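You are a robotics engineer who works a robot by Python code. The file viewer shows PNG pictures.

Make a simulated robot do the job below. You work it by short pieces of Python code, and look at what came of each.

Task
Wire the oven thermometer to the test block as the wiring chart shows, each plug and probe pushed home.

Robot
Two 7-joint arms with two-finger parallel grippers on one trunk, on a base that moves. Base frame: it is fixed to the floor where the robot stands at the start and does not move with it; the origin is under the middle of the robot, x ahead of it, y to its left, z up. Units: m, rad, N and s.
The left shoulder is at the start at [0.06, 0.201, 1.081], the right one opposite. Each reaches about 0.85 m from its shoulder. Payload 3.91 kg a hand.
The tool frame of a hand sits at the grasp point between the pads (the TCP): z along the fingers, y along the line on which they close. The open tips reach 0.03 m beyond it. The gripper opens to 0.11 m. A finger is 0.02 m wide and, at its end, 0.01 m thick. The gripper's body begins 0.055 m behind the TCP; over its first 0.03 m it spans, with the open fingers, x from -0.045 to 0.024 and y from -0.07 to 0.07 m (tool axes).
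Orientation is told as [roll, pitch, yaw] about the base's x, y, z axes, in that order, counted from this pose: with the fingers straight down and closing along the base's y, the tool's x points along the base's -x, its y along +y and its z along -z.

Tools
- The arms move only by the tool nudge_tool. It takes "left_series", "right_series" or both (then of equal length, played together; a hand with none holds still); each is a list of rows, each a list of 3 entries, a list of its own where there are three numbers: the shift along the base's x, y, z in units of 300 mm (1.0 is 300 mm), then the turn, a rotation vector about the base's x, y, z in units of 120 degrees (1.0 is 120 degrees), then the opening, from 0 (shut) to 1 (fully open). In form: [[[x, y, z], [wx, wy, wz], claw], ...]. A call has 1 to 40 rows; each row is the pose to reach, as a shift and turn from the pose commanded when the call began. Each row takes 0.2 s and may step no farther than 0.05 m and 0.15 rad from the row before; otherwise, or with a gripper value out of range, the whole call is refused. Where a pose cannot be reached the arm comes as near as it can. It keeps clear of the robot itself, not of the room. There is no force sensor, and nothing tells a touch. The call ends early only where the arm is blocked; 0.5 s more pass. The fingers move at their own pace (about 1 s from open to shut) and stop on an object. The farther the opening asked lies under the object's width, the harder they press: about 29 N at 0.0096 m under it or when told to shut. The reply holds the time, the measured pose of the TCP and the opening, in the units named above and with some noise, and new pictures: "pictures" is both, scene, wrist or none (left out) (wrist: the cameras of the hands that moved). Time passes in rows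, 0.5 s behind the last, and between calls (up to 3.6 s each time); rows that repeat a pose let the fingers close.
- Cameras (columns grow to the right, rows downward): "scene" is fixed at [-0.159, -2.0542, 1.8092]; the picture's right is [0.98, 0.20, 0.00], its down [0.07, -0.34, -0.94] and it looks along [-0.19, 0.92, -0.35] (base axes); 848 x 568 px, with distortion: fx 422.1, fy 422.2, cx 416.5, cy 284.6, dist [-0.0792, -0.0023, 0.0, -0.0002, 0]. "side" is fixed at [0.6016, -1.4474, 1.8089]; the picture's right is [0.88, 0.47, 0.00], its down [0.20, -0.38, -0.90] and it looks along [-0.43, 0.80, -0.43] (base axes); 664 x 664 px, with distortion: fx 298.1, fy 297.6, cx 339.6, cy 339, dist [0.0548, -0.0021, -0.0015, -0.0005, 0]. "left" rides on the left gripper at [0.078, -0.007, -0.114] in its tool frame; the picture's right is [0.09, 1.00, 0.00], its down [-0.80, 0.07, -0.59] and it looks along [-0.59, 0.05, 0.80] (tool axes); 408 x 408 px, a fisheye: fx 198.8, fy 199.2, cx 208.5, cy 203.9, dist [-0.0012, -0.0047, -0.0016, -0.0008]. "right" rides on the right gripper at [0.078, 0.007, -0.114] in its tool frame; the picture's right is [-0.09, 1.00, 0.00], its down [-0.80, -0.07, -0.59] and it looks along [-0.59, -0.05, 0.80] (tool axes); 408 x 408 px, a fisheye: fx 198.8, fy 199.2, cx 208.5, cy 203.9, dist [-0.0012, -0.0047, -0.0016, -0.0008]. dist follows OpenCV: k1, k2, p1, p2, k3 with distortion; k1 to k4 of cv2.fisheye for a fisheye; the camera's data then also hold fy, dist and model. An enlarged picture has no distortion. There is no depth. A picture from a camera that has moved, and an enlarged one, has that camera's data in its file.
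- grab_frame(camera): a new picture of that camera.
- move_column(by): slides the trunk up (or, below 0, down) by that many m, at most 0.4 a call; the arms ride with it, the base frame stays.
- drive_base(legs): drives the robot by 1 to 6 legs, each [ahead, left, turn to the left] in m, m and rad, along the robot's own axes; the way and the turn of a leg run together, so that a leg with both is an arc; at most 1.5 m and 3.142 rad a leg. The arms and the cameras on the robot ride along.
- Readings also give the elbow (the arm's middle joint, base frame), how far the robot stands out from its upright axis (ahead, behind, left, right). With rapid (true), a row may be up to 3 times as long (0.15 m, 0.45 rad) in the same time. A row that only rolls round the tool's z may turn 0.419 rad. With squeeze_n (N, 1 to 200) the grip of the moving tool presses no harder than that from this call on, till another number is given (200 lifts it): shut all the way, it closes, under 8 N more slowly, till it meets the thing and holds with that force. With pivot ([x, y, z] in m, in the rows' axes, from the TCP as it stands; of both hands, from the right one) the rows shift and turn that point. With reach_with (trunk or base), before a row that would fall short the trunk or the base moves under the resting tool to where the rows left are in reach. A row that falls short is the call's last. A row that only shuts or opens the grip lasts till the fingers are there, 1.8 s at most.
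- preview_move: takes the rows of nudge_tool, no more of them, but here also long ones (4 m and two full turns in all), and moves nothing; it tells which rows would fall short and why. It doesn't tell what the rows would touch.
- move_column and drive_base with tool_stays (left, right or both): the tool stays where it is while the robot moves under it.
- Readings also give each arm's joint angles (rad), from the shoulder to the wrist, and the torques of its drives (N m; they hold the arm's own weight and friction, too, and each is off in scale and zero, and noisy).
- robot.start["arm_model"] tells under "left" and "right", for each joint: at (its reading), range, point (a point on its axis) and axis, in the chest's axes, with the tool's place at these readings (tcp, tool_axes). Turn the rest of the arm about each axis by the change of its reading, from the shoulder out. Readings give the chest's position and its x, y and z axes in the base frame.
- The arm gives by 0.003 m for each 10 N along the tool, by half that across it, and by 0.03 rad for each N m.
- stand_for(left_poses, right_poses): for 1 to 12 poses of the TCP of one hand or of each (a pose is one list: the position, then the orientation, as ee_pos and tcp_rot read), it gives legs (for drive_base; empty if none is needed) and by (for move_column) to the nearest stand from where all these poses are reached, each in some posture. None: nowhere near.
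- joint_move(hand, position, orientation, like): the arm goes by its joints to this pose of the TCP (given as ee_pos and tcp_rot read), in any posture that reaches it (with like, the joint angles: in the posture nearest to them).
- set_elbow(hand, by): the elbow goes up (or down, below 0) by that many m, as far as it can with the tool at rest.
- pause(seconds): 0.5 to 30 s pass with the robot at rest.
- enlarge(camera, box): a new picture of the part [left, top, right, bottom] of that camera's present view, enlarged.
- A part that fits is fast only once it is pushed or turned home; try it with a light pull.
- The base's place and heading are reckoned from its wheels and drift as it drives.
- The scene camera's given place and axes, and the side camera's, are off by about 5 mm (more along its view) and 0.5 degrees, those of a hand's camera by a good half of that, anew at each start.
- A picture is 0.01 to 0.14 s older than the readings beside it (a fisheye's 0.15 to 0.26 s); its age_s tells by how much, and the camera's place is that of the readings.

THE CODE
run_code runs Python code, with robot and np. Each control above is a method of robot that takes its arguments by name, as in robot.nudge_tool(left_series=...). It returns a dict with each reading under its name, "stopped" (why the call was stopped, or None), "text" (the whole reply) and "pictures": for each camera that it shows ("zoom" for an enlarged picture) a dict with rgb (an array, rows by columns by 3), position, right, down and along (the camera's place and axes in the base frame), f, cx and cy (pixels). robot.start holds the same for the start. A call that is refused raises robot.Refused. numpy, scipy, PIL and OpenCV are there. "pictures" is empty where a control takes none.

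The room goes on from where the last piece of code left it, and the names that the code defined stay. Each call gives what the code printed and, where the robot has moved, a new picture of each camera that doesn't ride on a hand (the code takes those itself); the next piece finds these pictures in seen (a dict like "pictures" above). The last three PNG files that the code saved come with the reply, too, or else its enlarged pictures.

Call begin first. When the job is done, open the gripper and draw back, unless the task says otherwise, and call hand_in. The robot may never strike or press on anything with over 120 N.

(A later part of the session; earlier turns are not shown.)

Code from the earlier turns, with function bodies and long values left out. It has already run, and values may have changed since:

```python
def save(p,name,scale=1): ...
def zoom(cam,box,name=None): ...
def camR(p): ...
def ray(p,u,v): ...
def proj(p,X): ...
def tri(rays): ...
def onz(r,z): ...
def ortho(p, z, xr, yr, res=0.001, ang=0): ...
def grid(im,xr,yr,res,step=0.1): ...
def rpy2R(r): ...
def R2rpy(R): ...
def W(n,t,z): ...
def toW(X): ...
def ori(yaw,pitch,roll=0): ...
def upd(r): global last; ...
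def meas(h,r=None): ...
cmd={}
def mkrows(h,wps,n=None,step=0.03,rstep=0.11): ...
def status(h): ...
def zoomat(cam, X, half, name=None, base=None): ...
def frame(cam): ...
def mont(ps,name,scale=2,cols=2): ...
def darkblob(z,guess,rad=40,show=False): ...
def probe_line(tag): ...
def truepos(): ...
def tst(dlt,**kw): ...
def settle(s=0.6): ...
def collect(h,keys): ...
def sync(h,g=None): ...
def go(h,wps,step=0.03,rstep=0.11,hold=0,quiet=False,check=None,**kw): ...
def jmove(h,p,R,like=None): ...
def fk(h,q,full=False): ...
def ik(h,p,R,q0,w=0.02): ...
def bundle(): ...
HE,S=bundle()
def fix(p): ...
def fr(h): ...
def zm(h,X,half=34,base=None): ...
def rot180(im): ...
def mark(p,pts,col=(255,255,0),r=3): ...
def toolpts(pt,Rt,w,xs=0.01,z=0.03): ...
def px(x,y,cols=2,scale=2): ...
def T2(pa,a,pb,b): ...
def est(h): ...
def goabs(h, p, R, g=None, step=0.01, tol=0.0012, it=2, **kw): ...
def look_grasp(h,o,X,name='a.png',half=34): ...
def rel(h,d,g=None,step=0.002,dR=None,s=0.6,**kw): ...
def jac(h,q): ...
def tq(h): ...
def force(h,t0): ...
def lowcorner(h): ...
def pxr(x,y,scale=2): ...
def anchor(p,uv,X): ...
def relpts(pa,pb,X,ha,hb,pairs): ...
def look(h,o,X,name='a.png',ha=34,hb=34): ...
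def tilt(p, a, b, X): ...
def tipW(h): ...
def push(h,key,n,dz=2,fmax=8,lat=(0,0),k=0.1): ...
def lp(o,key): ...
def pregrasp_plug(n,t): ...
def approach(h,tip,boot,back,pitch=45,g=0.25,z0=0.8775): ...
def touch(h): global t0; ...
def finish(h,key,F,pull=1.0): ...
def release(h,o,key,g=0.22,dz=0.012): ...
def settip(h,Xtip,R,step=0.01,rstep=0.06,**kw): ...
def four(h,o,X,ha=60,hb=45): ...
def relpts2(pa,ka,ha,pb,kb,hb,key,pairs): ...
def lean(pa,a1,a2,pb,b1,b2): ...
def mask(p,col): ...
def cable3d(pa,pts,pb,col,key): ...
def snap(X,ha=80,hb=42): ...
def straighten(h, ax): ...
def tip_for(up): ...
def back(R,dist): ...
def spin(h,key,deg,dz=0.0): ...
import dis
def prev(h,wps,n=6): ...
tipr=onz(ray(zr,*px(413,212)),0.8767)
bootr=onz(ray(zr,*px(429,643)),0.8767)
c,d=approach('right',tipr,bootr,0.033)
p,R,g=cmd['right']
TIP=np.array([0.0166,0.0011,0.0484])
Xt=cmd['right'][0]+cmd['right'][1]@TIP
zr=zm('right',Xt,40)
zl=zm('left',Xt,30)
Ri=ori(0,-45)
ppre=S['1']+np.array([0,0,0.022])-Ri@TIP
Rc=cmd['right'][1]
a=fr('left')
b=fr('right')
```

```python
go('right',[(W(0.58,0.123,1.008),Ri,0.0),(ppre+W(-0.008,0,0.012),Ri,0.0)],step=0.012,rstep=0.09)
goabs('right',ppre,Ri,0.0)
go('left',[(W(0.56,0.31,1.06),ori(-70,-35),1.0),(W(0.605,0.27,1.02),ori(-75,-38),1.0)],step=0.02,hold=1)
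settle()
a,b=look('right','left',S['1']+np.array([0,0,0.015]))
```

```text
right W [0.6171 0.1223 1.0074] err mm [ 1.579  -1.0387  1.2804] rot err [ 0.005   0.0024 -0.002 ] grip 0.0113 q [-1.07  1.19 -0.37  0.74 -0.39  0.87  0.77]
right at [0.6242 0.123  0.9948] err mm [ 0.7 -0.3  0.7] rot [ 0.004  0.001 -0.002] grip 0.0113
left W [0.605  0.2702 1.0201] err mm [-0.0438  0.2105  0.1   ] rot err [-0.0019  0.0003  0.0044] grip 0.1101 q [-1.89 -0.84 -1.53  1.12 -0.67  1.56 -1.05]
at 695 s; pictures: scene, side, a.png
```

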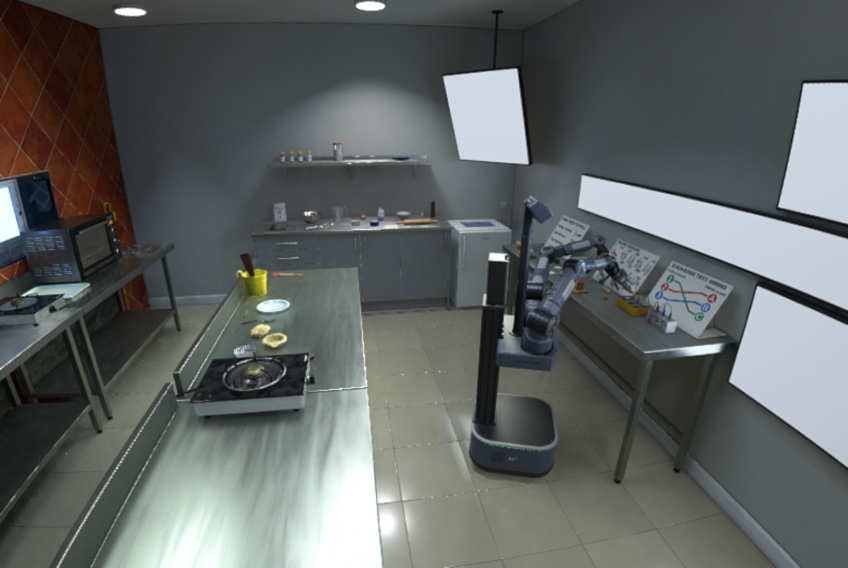

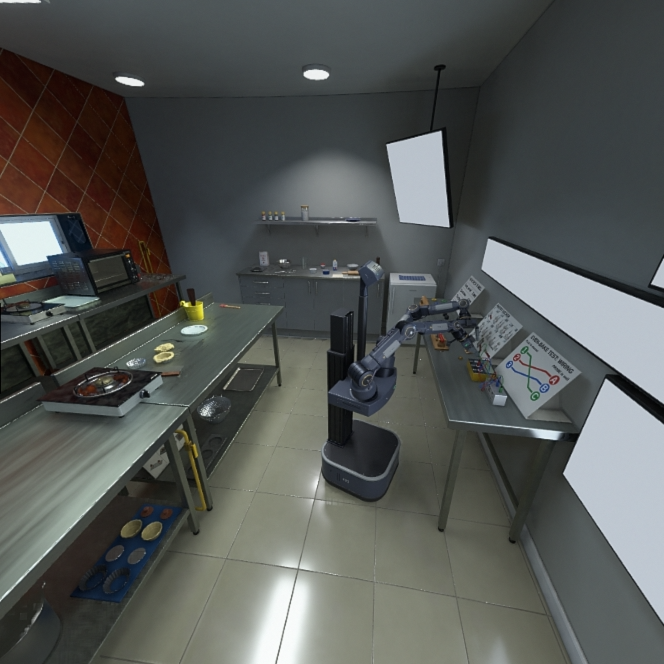

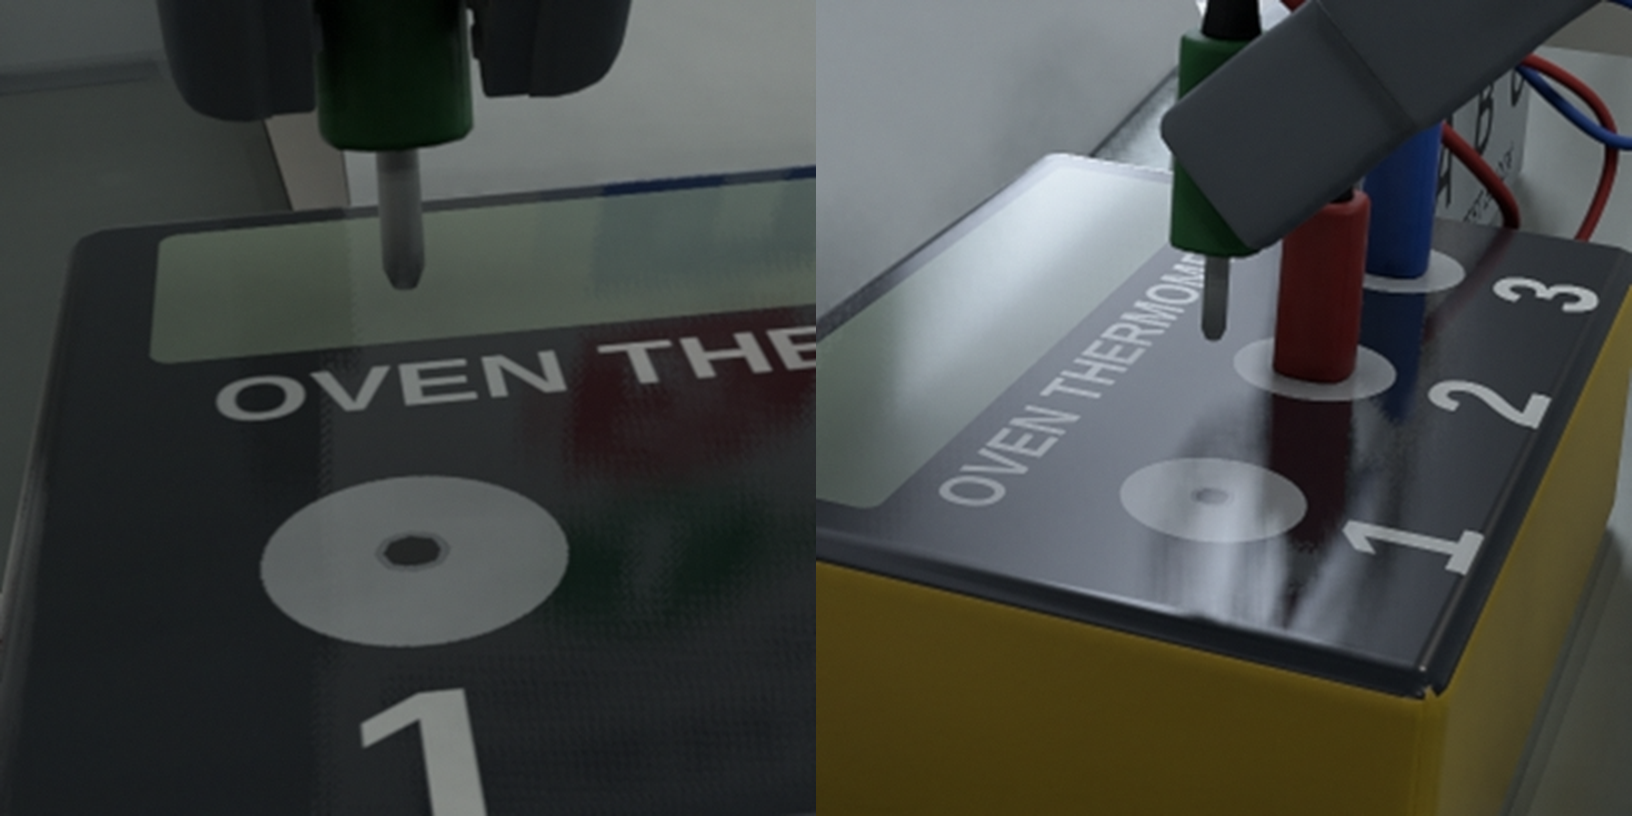

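```python
o=relpts(a,b,S['1'],(413,551),(1210,495),[((403,286),(1213,337))])
print(o)
o2=relpts(a,b,S['1'],(413,551),(1210,495),[((396,120),(1217,240))])
print(o2)
print(toW(est('right')[0]+est('right')[1]@TIP-S['1'])*1000)
```

```text
[ 1.38 -0.77 22.36] [0.02 0.02]
[array([ 1.3784, -0.7659, 22.3556])]
[ 1.92 -1.12 36.02] [0.23 0.23]
[array([ 1.9184, -1.1178, 36.0203])]
[ 0.6996 -0.1942 22.6582]
at 695 s; pictures: none, as the robot has not moved
```

```python
rel('right',(-1.4,0.8,-18),step=0.004)
settle()
t0=tq('right')
a,b=look('right','left',S['1']+np.array([0,0,0.015]))
print(toW(est('right')[0]+est('right')[1]@TIP-S['1'])*1000)
```

```text
[-2.1909  4.093   2.5876]
at 697 s; pictures: scene, side, a.png
```

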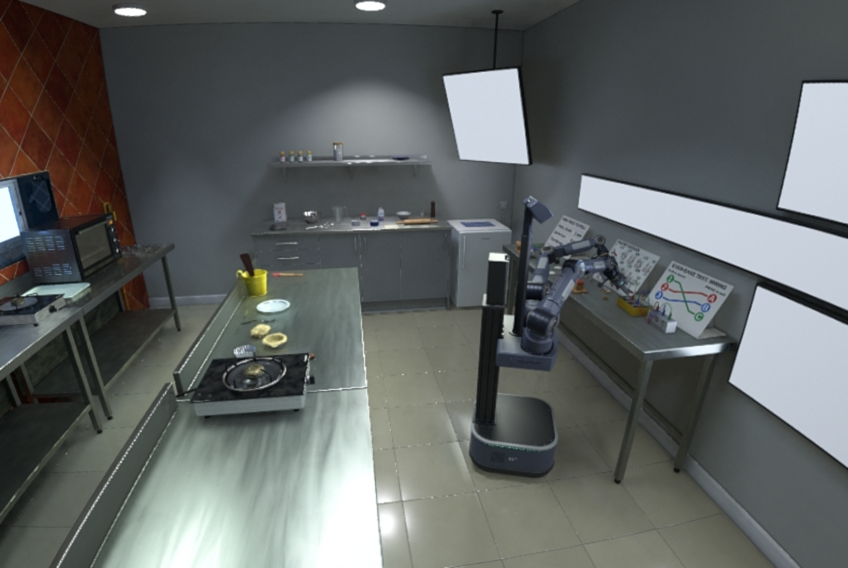

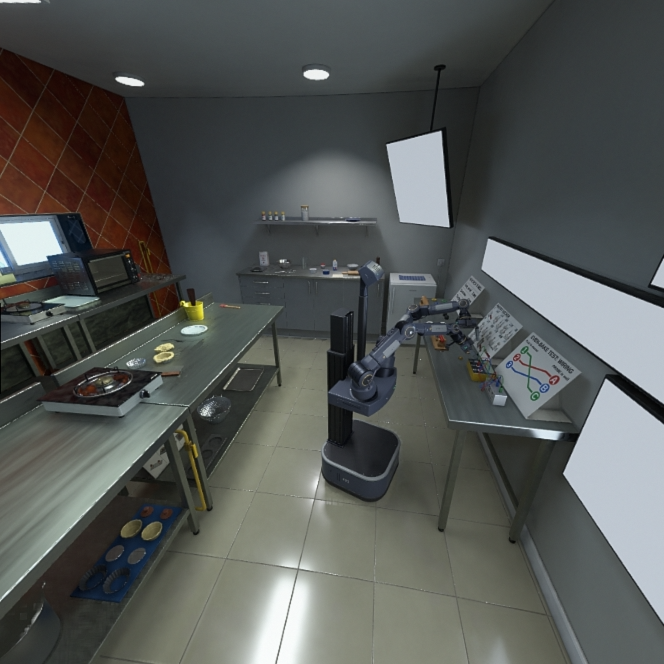

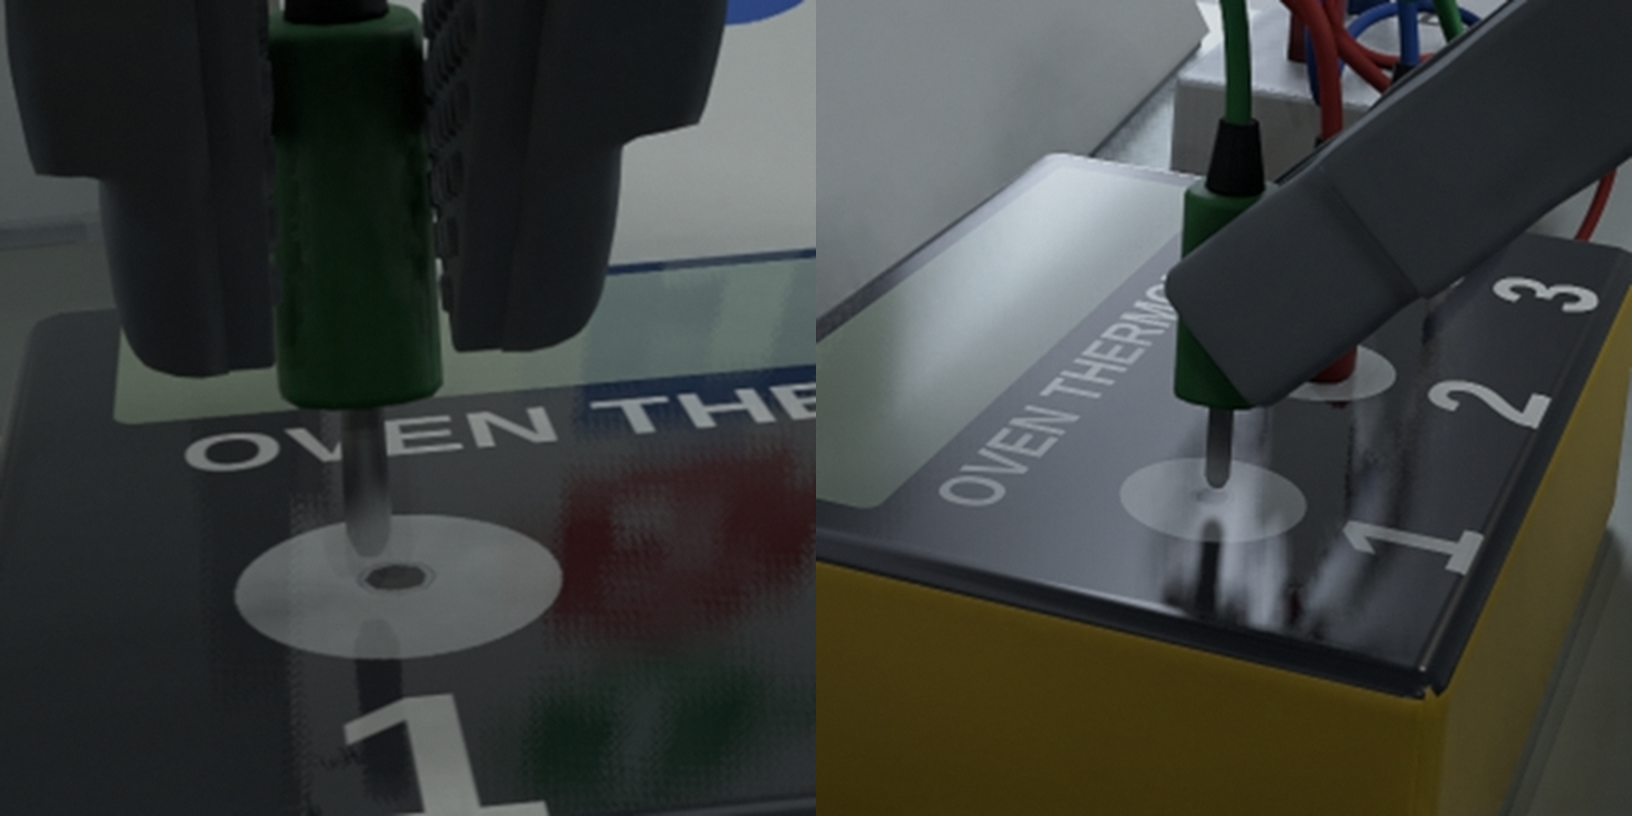

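```python
o=relpts(a,b,S['1'],(397,577),(1210,495),[((369,554),(1218,485))])
print(toW(cmd['right'][0]), toW(est('right')[0]))
print(force('right',t0))
r=robot.grab_frame(camera='left')
print(r['text'][:1500])
a2=fr('left'); b2=zm('left',W(0.63,0.09,1.0),60)
mont([rot180(a2['rgb']),rot180(b2['rgb'])],'b.png')
```

```text
[-1.65  2.12  2.79] [0.02 0.02]
[0.6222 0.1241 0.9761] [0.6214 0.1272 0.9747]
[0. 0. 0.]
taken
at 697 s; pictures: b.png
```

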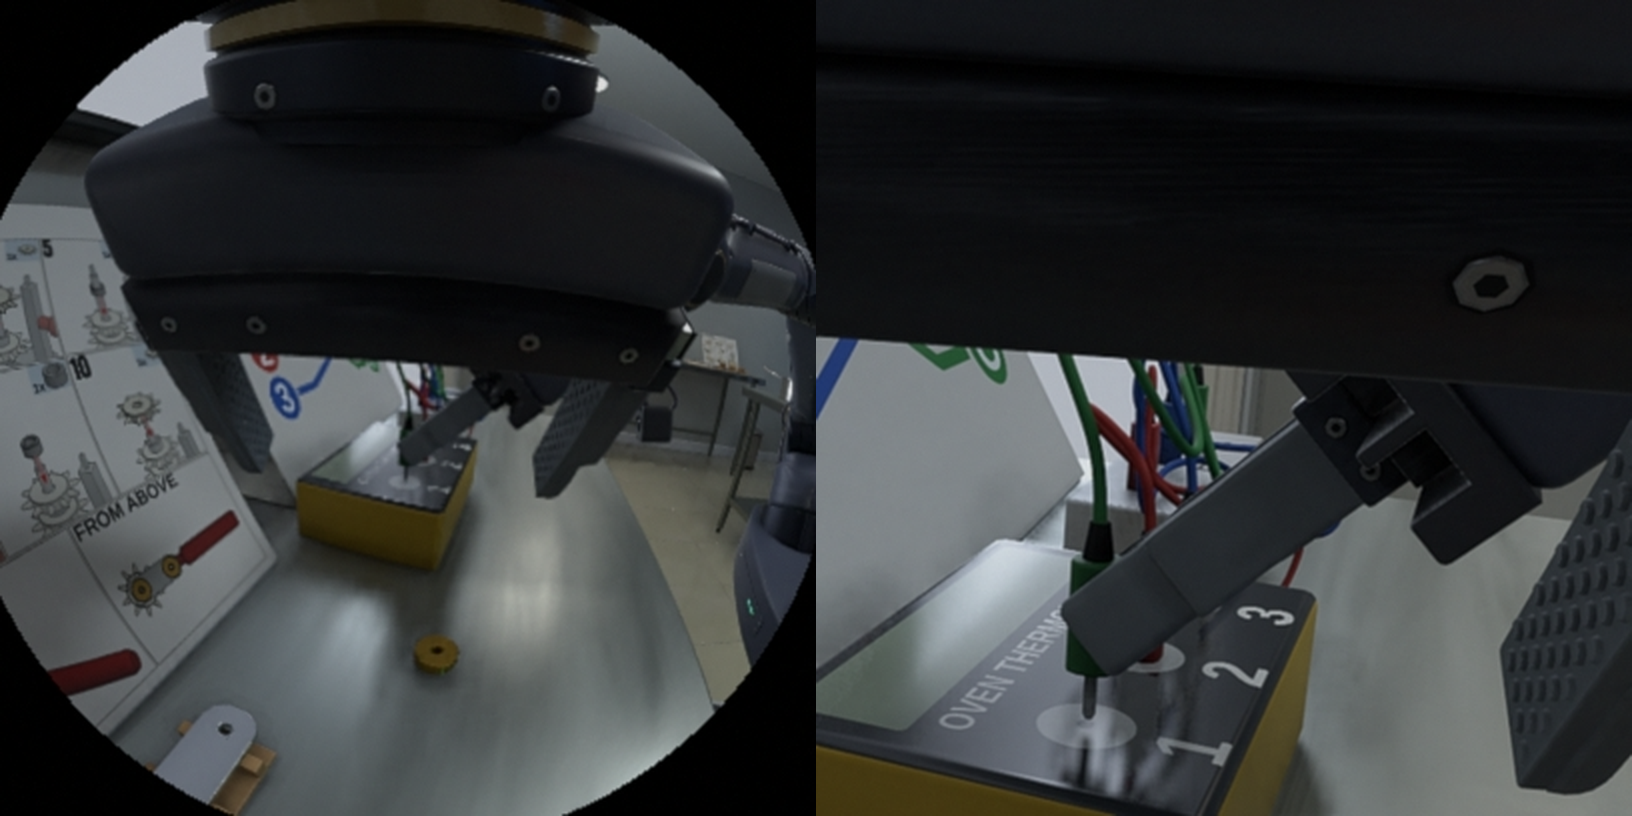

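```python
for i in range(3):
    settle()
    print(toW(est('right')[0]+est('right')[1]@TIP-S['1'])*1000, toW(est('right')[0]-cmd['right'][0])*1000, force('right',t0))
a,b=look('right','left',S['1']+np.array([0,0,0.015]))
```

```text
[-2.1924  4.088   2.5879] [-0.7138  3.1307 -1.3778] [-0.1  0.   0. ]
[-2.1904  4.0953  2.5879] [-0.7119  3.1373 -1.3778] [ 0.1  0.2 -0.2]
[-2.1917  4.0957  2.5874] [-0.712   3.1374 -1.3778] [-0.1  0.  -0.1]
at 699 s; pictures: scene, side, a.png
```

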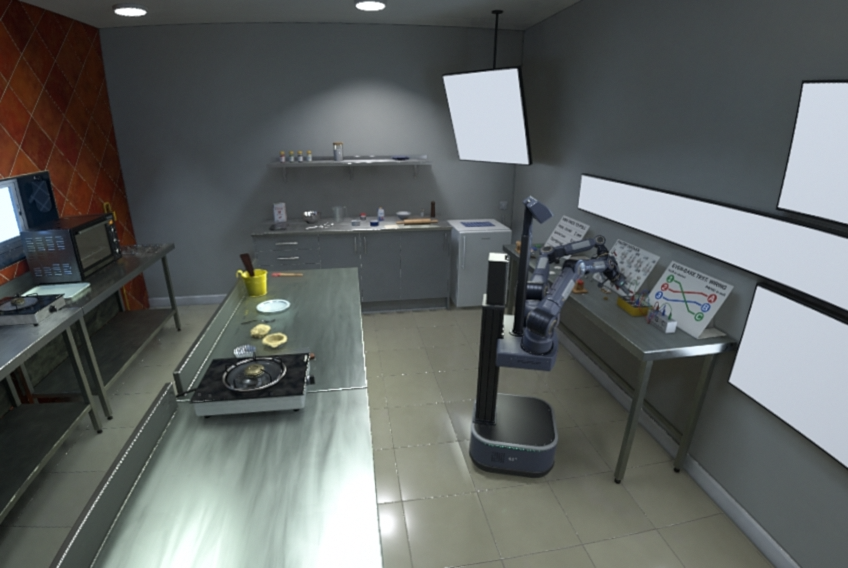

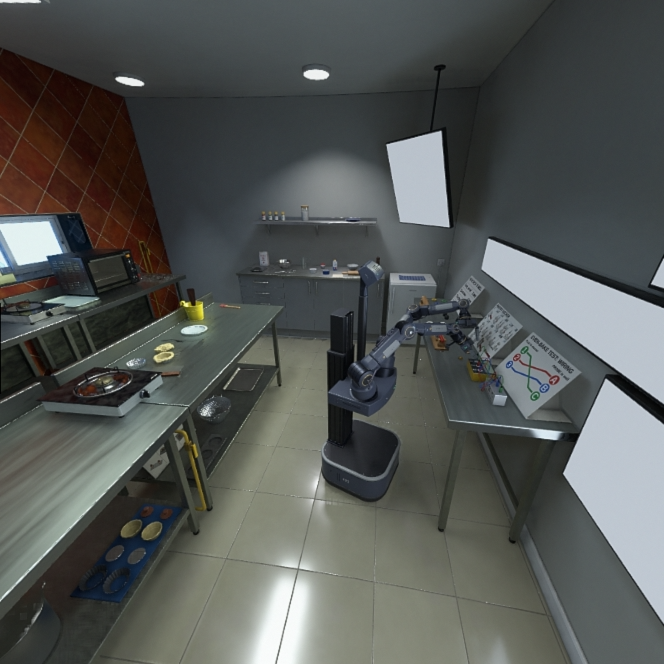

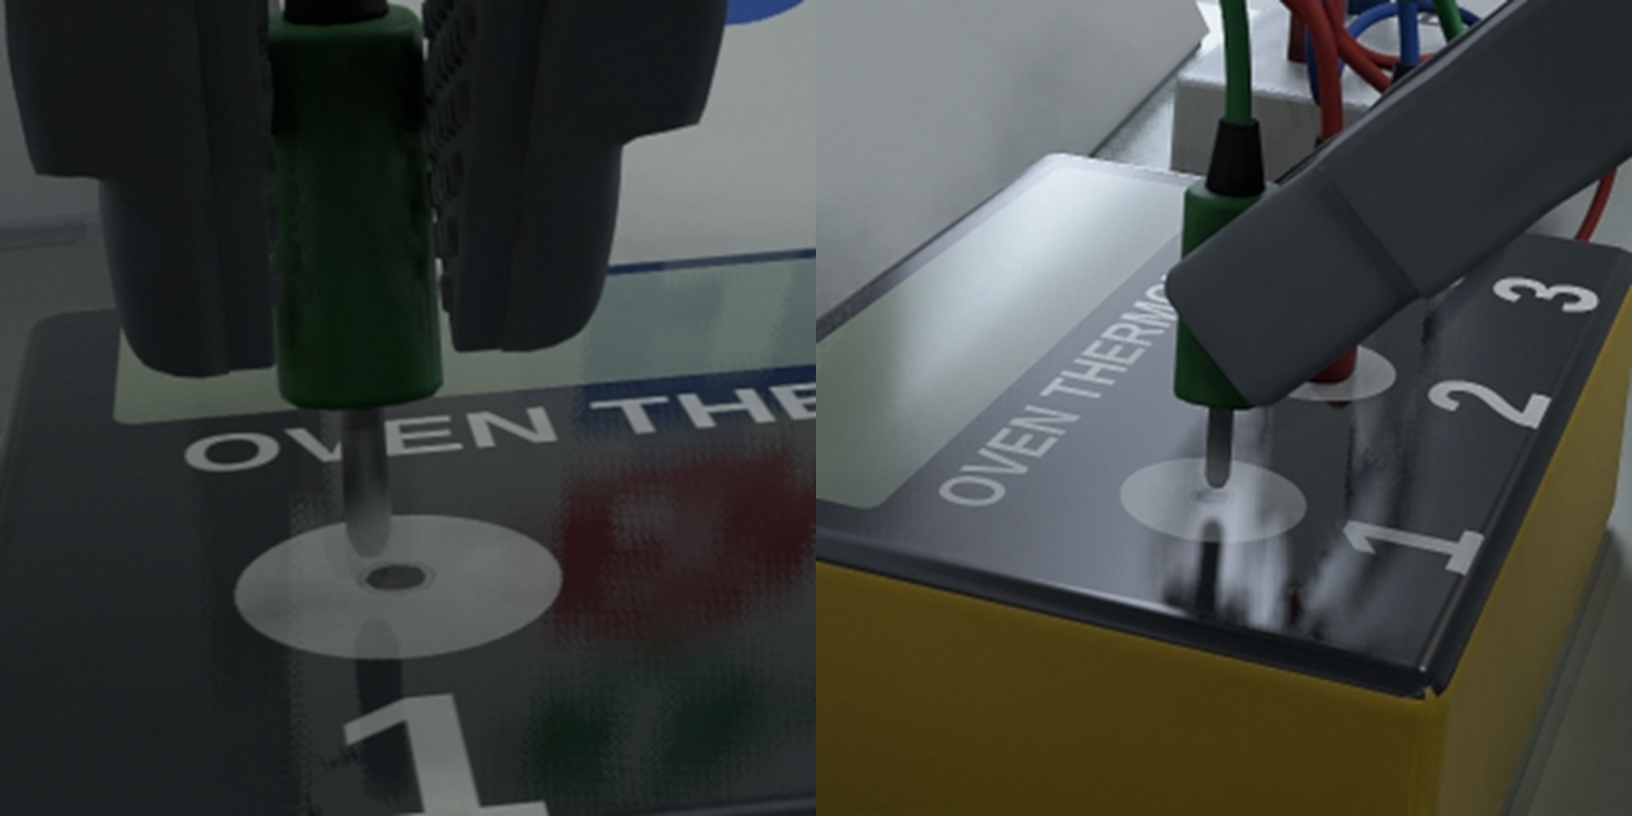

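```python
rel('right',(1.0,-1.2,0.5),step=0.002)
settle()
print(toW(est('right')[0]+est('right')[1]@TIP-S['1'])*1000, toW(est('right')[0]-cmd['right'][0])*1000, force('right',t0))
a,b=look('right','left',S['1']+np.array([0,0,0.015]))
```

```text
[-0.9153  2.5722  3.2524] [-0.4547  2.7933 -1.2226] [-0.   0.1 -0.1]
at 701 s; pictures: scene, side, a.png
```

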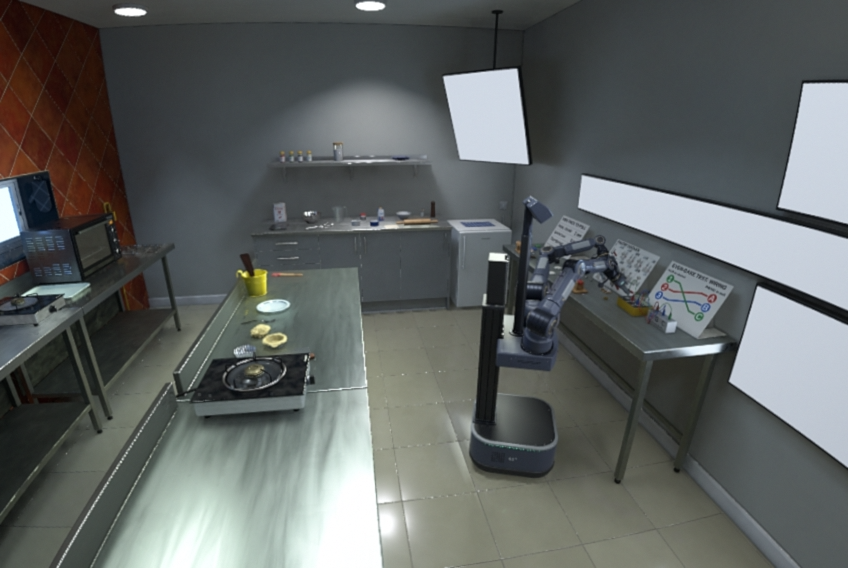

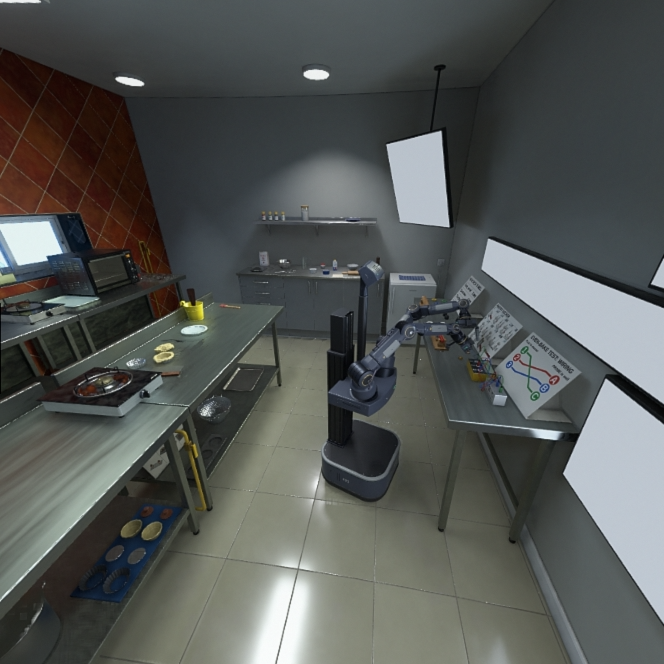

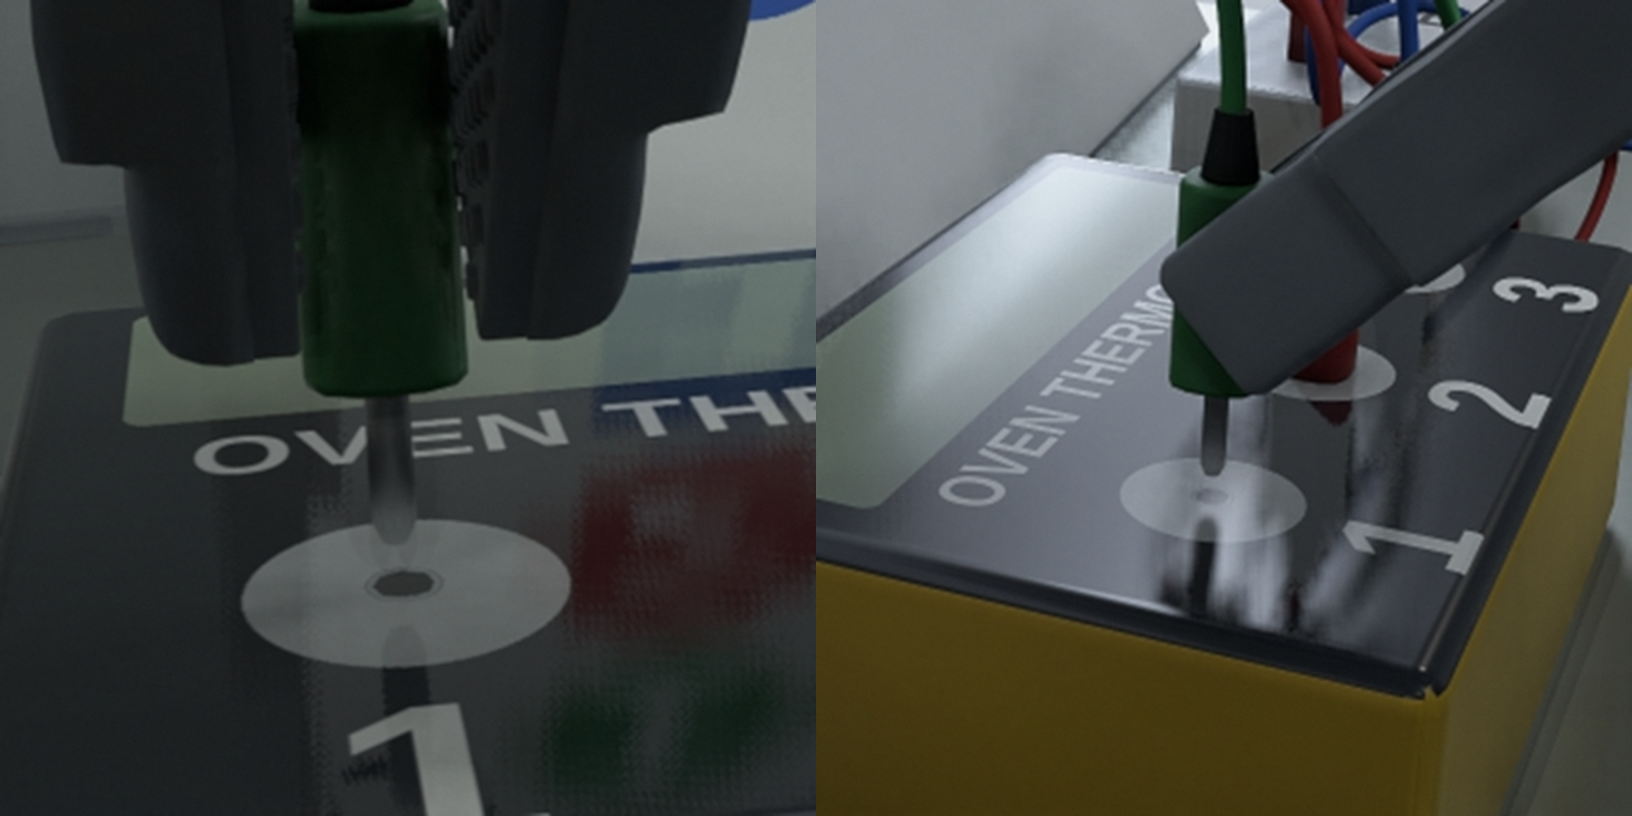

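```python
o=relpts(a,b,S['1'],(404,584),(1210,495),[((394,542),(1213,473))])[0]
e=toW(est('right')[0]+est('right')[1]@TIP-S['1'])*1000
print(e,o,e-o)
import io,contextlib
def short(f):
    out=[]
    for i in dis.get_instructions(f):
        if i.opname in('RESUME','POP_TOP','CACHE'): continue
        out.append((i.argrepr or i.opname).replace(' + NULL|self','').replace(' + NULL','') if not i.opname.startswith('STORE') else '=>'+(i.argrepr or '[]')+';')
    print(' '.join(out))
short(push); print(); short(finish); print(); short(release)
```

```text
[-0.36  0.56  3.59] [0.03 0.03]
[-0.9153  2.5722  3.2524] [-0.3624  0.5639  3.593 ] [-0.5529  2.0083 -0.3406]
np array lat float CALL =>lat; range n CALL GET_ITER to L3 =>i; rel h, lat 0 BINARY_SUBSCR lat 1 BINARY_SUBSCR dz UNARY_NEGATIVE BUILD_TUPLE 0.001 0.5 ('step', 's') CALL_KW force h t0 CALL =>F; print np round tipW h CALL toW S key BINARY_SUBSCR CALL - 1000 * 1 CALL 'F' F last h '_grip_width' + BINARY_SUBSCR CALL np clip k UNARY_NEGATIVE F None 2 BINARY_SLICE * -0.5 0.5 CALL =>lat; np linalg norm F CALL fmax bool(>) to L2 to L1 F RETURN_VALUE END_FOR F RETURN_VALUE

range 14 CALL GET_ITER to L6 =>i; rel h 0 0 F 2 BINARY_SUBSCR -9 bool(<) to L2 3.0 to L4 F 2 BINARY_SUBSCR -4 bool(<) to L3 1.5 to L4 0.9 BUILD_TUPLE 0.001 0.5 ('step', 's') CALL_KW force h t0 CALL =>F; print 'up' np round tipW h CALL toW S key BINARY_SUBSCR CALL - 1000 * 1 CALL F CALL F 2 BINARY_SUBSCR pull bool(>) to L5 to L1 to L7 END_FOR rel h (0, 0, -5.0) 0.001 ('step',) CALL_KW print np round tipW h CALL toW S key BINARY_SUBSCR CALL - 1000 * 1 CALL force h t0 CALL CALL rel h (0, 0, 2.5) 0.001 ('step',) CALL_KW print np round tipW h CALL toW S key BINARY_SUBSCR CALL - 1000 * 1 CALL force h t0 CALL CALL None

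rel h (0, 0, 0) g 2 ('g', 'hold') CALL_KW print force h t0 CALL last h '_grip_width' + BINARY_SUBSCR CALL rel h (-20, 0, 20) 0.005 ('step',) CALL_KW zm h S key BINARY_SUBSCR np array 0 0 dz BUILD_LIST CALL + CALL =>a; zm o S key BINARY_SUBSCR np array 0 0 dz BUILD_LIST CALL + CALL =>b; rel h (-50, 0, 45) 0.01 ('step',) CALL_KW fr h CALL =>f; fr o CALL =>g; mont f, g a, b BUILD_TUPLE GET_ITER p SWAP BUILD_LIST SWAP GET_ITER to L2 =>p; rot180 p 'rgb' BINARY_SUBSCR CALL LIST_APPEND to L1 END_FOR SWAP =>p; 'b.png' CALL None SWAP SWAP =>p; RERAISE
at 701 s; pictures: none, as the robot has not moved
```

```python
t0=tq('right')
F=push('right','1',5,dz=2,fmax=6,lat=(0.3,-0.5))
a,b=look('right','left',S['1']+np.array([0,0,0.015]))
```

```text
[ 0.7  1.  -0.6] F [-0.1 -0.   0.1] 0.0113
[ 0.   0.3 -0.3] F [-0.2 -0.3 -1.8] 0.0113
[-0.1  1.9 -2. ] F [-0.2 -3.  -1.2] 0.0113
[-0.8  2.1 -4.2] F [ 0.8 -0.8 -2. ] 0.0113
[-1.5  1.7 -6.6] F [ 0.  -1.7 -1.6] 0.0113
at 708 s; pictures: scene, side, a.png
```

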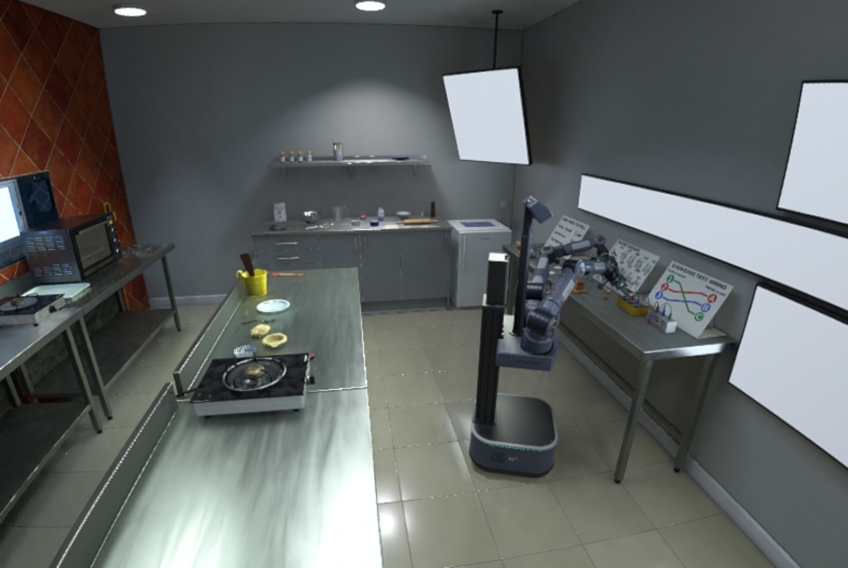

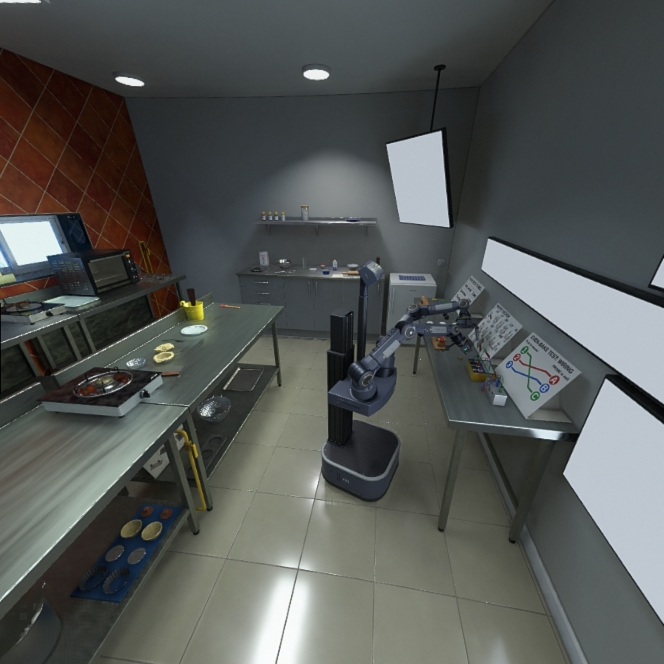

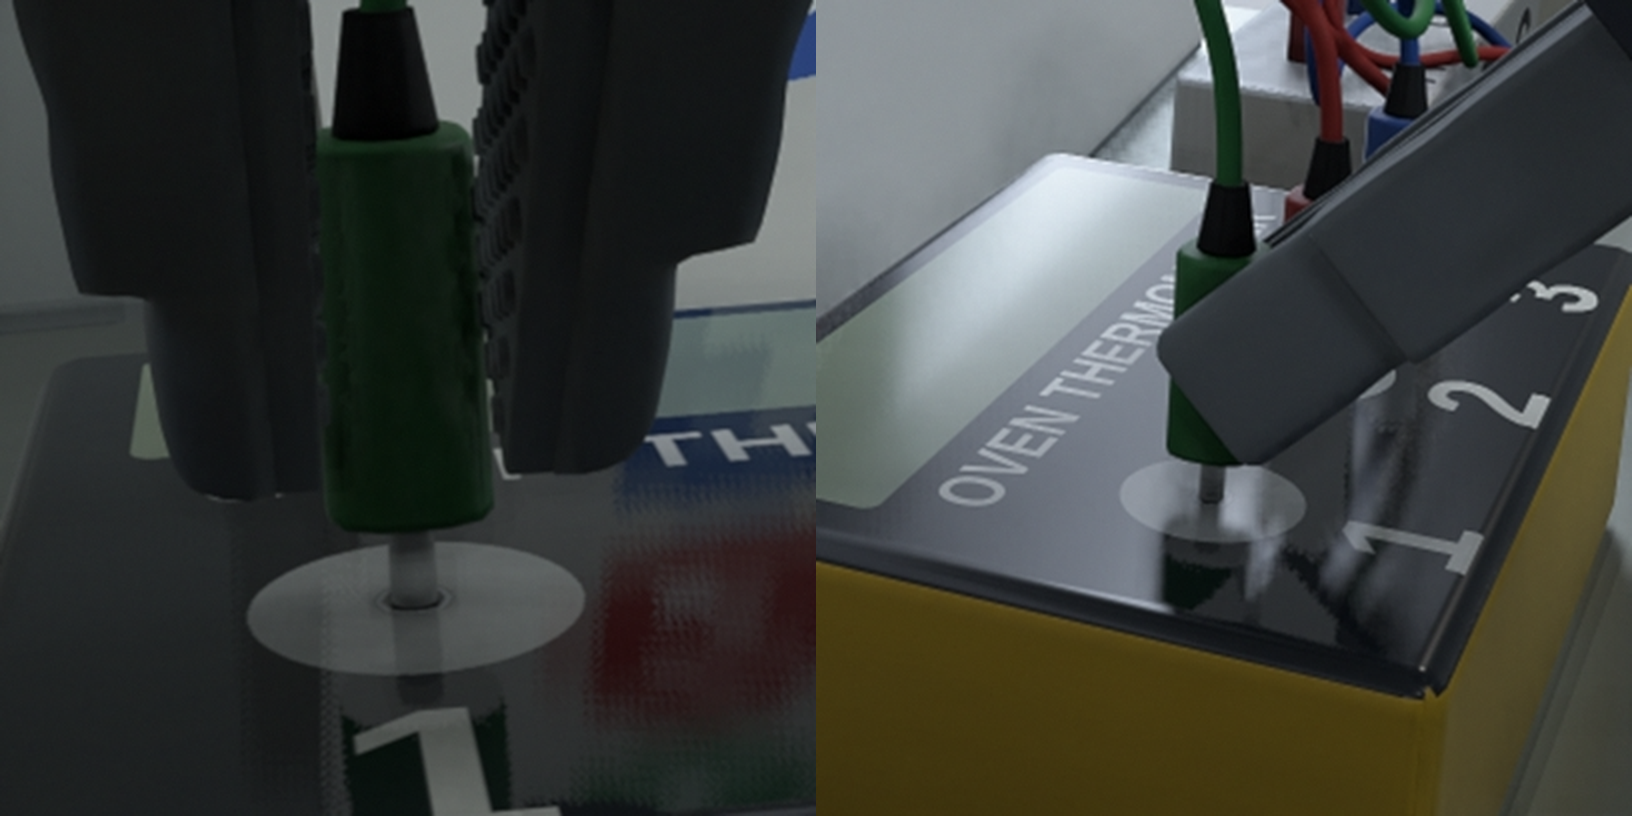

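```python
F=push('right','1',12,dz=1.5,fmax=14)
a,b=look('right','left',S['1']+np.array([0,0,0.015]))
```

```text
[-0.7  1.7 -7.9] F [-0.5 -2.8 -2.7] 0.0113
[-1.1  1.3 -8.3] F [ 0.5 -1.1 -4. ] 0.0113
[ 0.   1.5 -8.7] F [ 3.  -0.4 -5.1] 0.0113
[-0.6  1.2 -9.2] F [ 0.5 -1.3 -6.2] 0.0113
[-0.1  1.6 -9.4] F [-1.9 -1.5 -6.4] 0.0113
[ -1.1   2.4 -10.1] F [-2.  -1.3 -7.5] 0.0113
[ -1.5   1.8 -14.7] F [ 0.5  0.2 -5.8] 0.0113
[ -0.9   2.  -14.5] F [ 1.1  0.5 -7.4] 0.0113
[ -1.3   1.6 -14.6] F [ 0.5 -0.7 -8.1] 0.0113
[ -1.3   1.2 -15.1] F [  0.9  -0.3 -11. ] 0.0113
[ -1.4   1.2 -15.1] F [  0.7  -0.2 -12.3] 0.0113
[ -1.3   1.8 -15.1] F [  0.4  -0.  -15.3] 0.0113
at 721 s; pictures: scene, side, a.png
```

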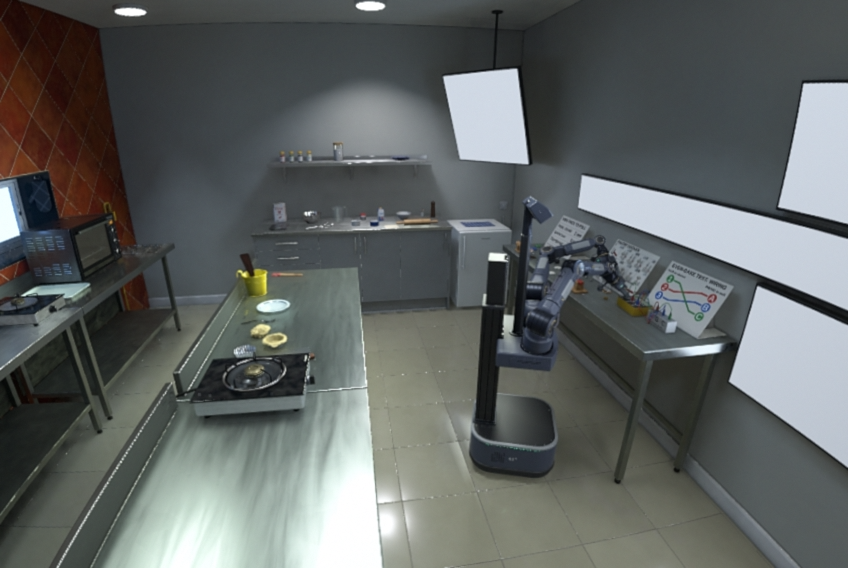

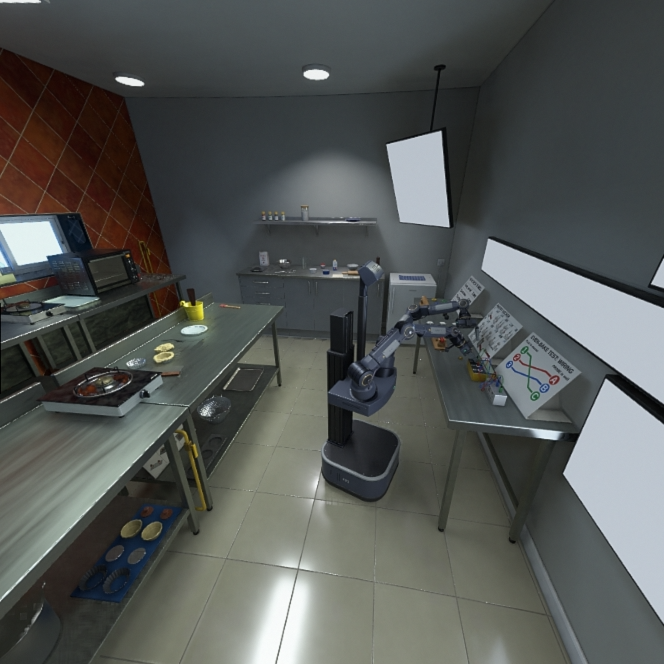

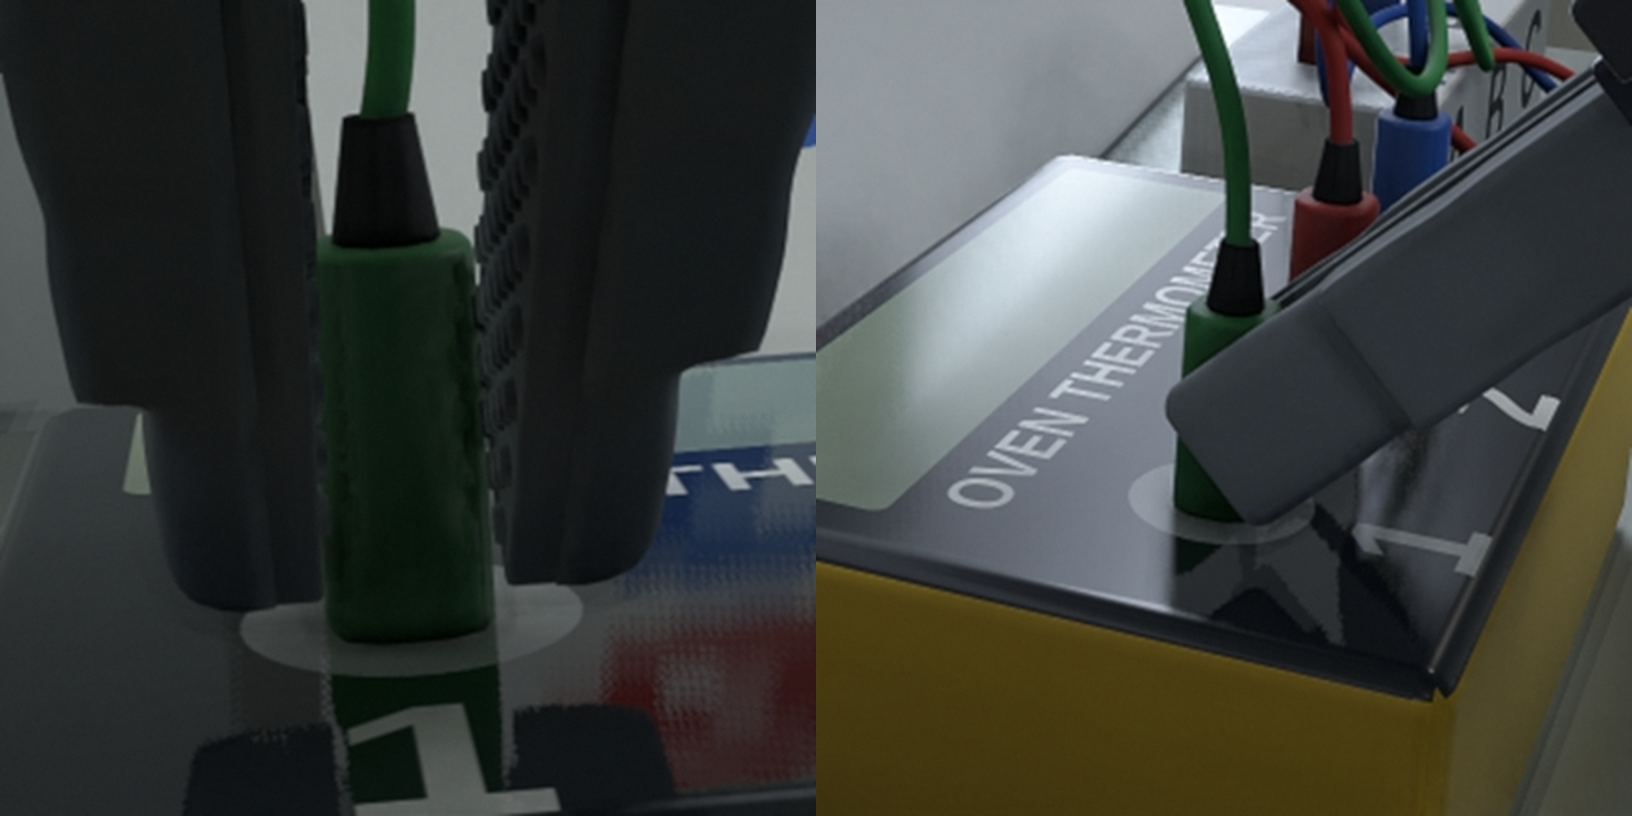

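```python
finish('right','1',F,pull=0.8)
release('right','left','1')
```

```text
up [ -1.3   1.7 -14.7] [  0.1  -0.2 -12. ]
up [ -1.    1.4 -14.5] [ 0.6 -0.7 -7.9]
up [ -0.9   1.3 -14.5] [-2.3 -1.6 -4.7]
up [ -1.1   1.3 -14.4] [-3.2 -1.5 -2.8]
up [ -1.1   1.3 -14.4] [-2.9 -1.4 -2.8]
up [ -1.1   1.4 -14.4] [-3.1 -1.5 -1.5]
up [ -1.4   1.4 -14. ] [ 1.9 -0.4  4.7]
[ -1.4   1.6 -14.4] [ 2.5  1.4 -2.4]
[ -0.9   1.8 -14.7] [1.7 1.6 0.4]
[-0.9 -0.5  0.3] 0.0241
at 739 s; pictures: scene, side, b.png
```

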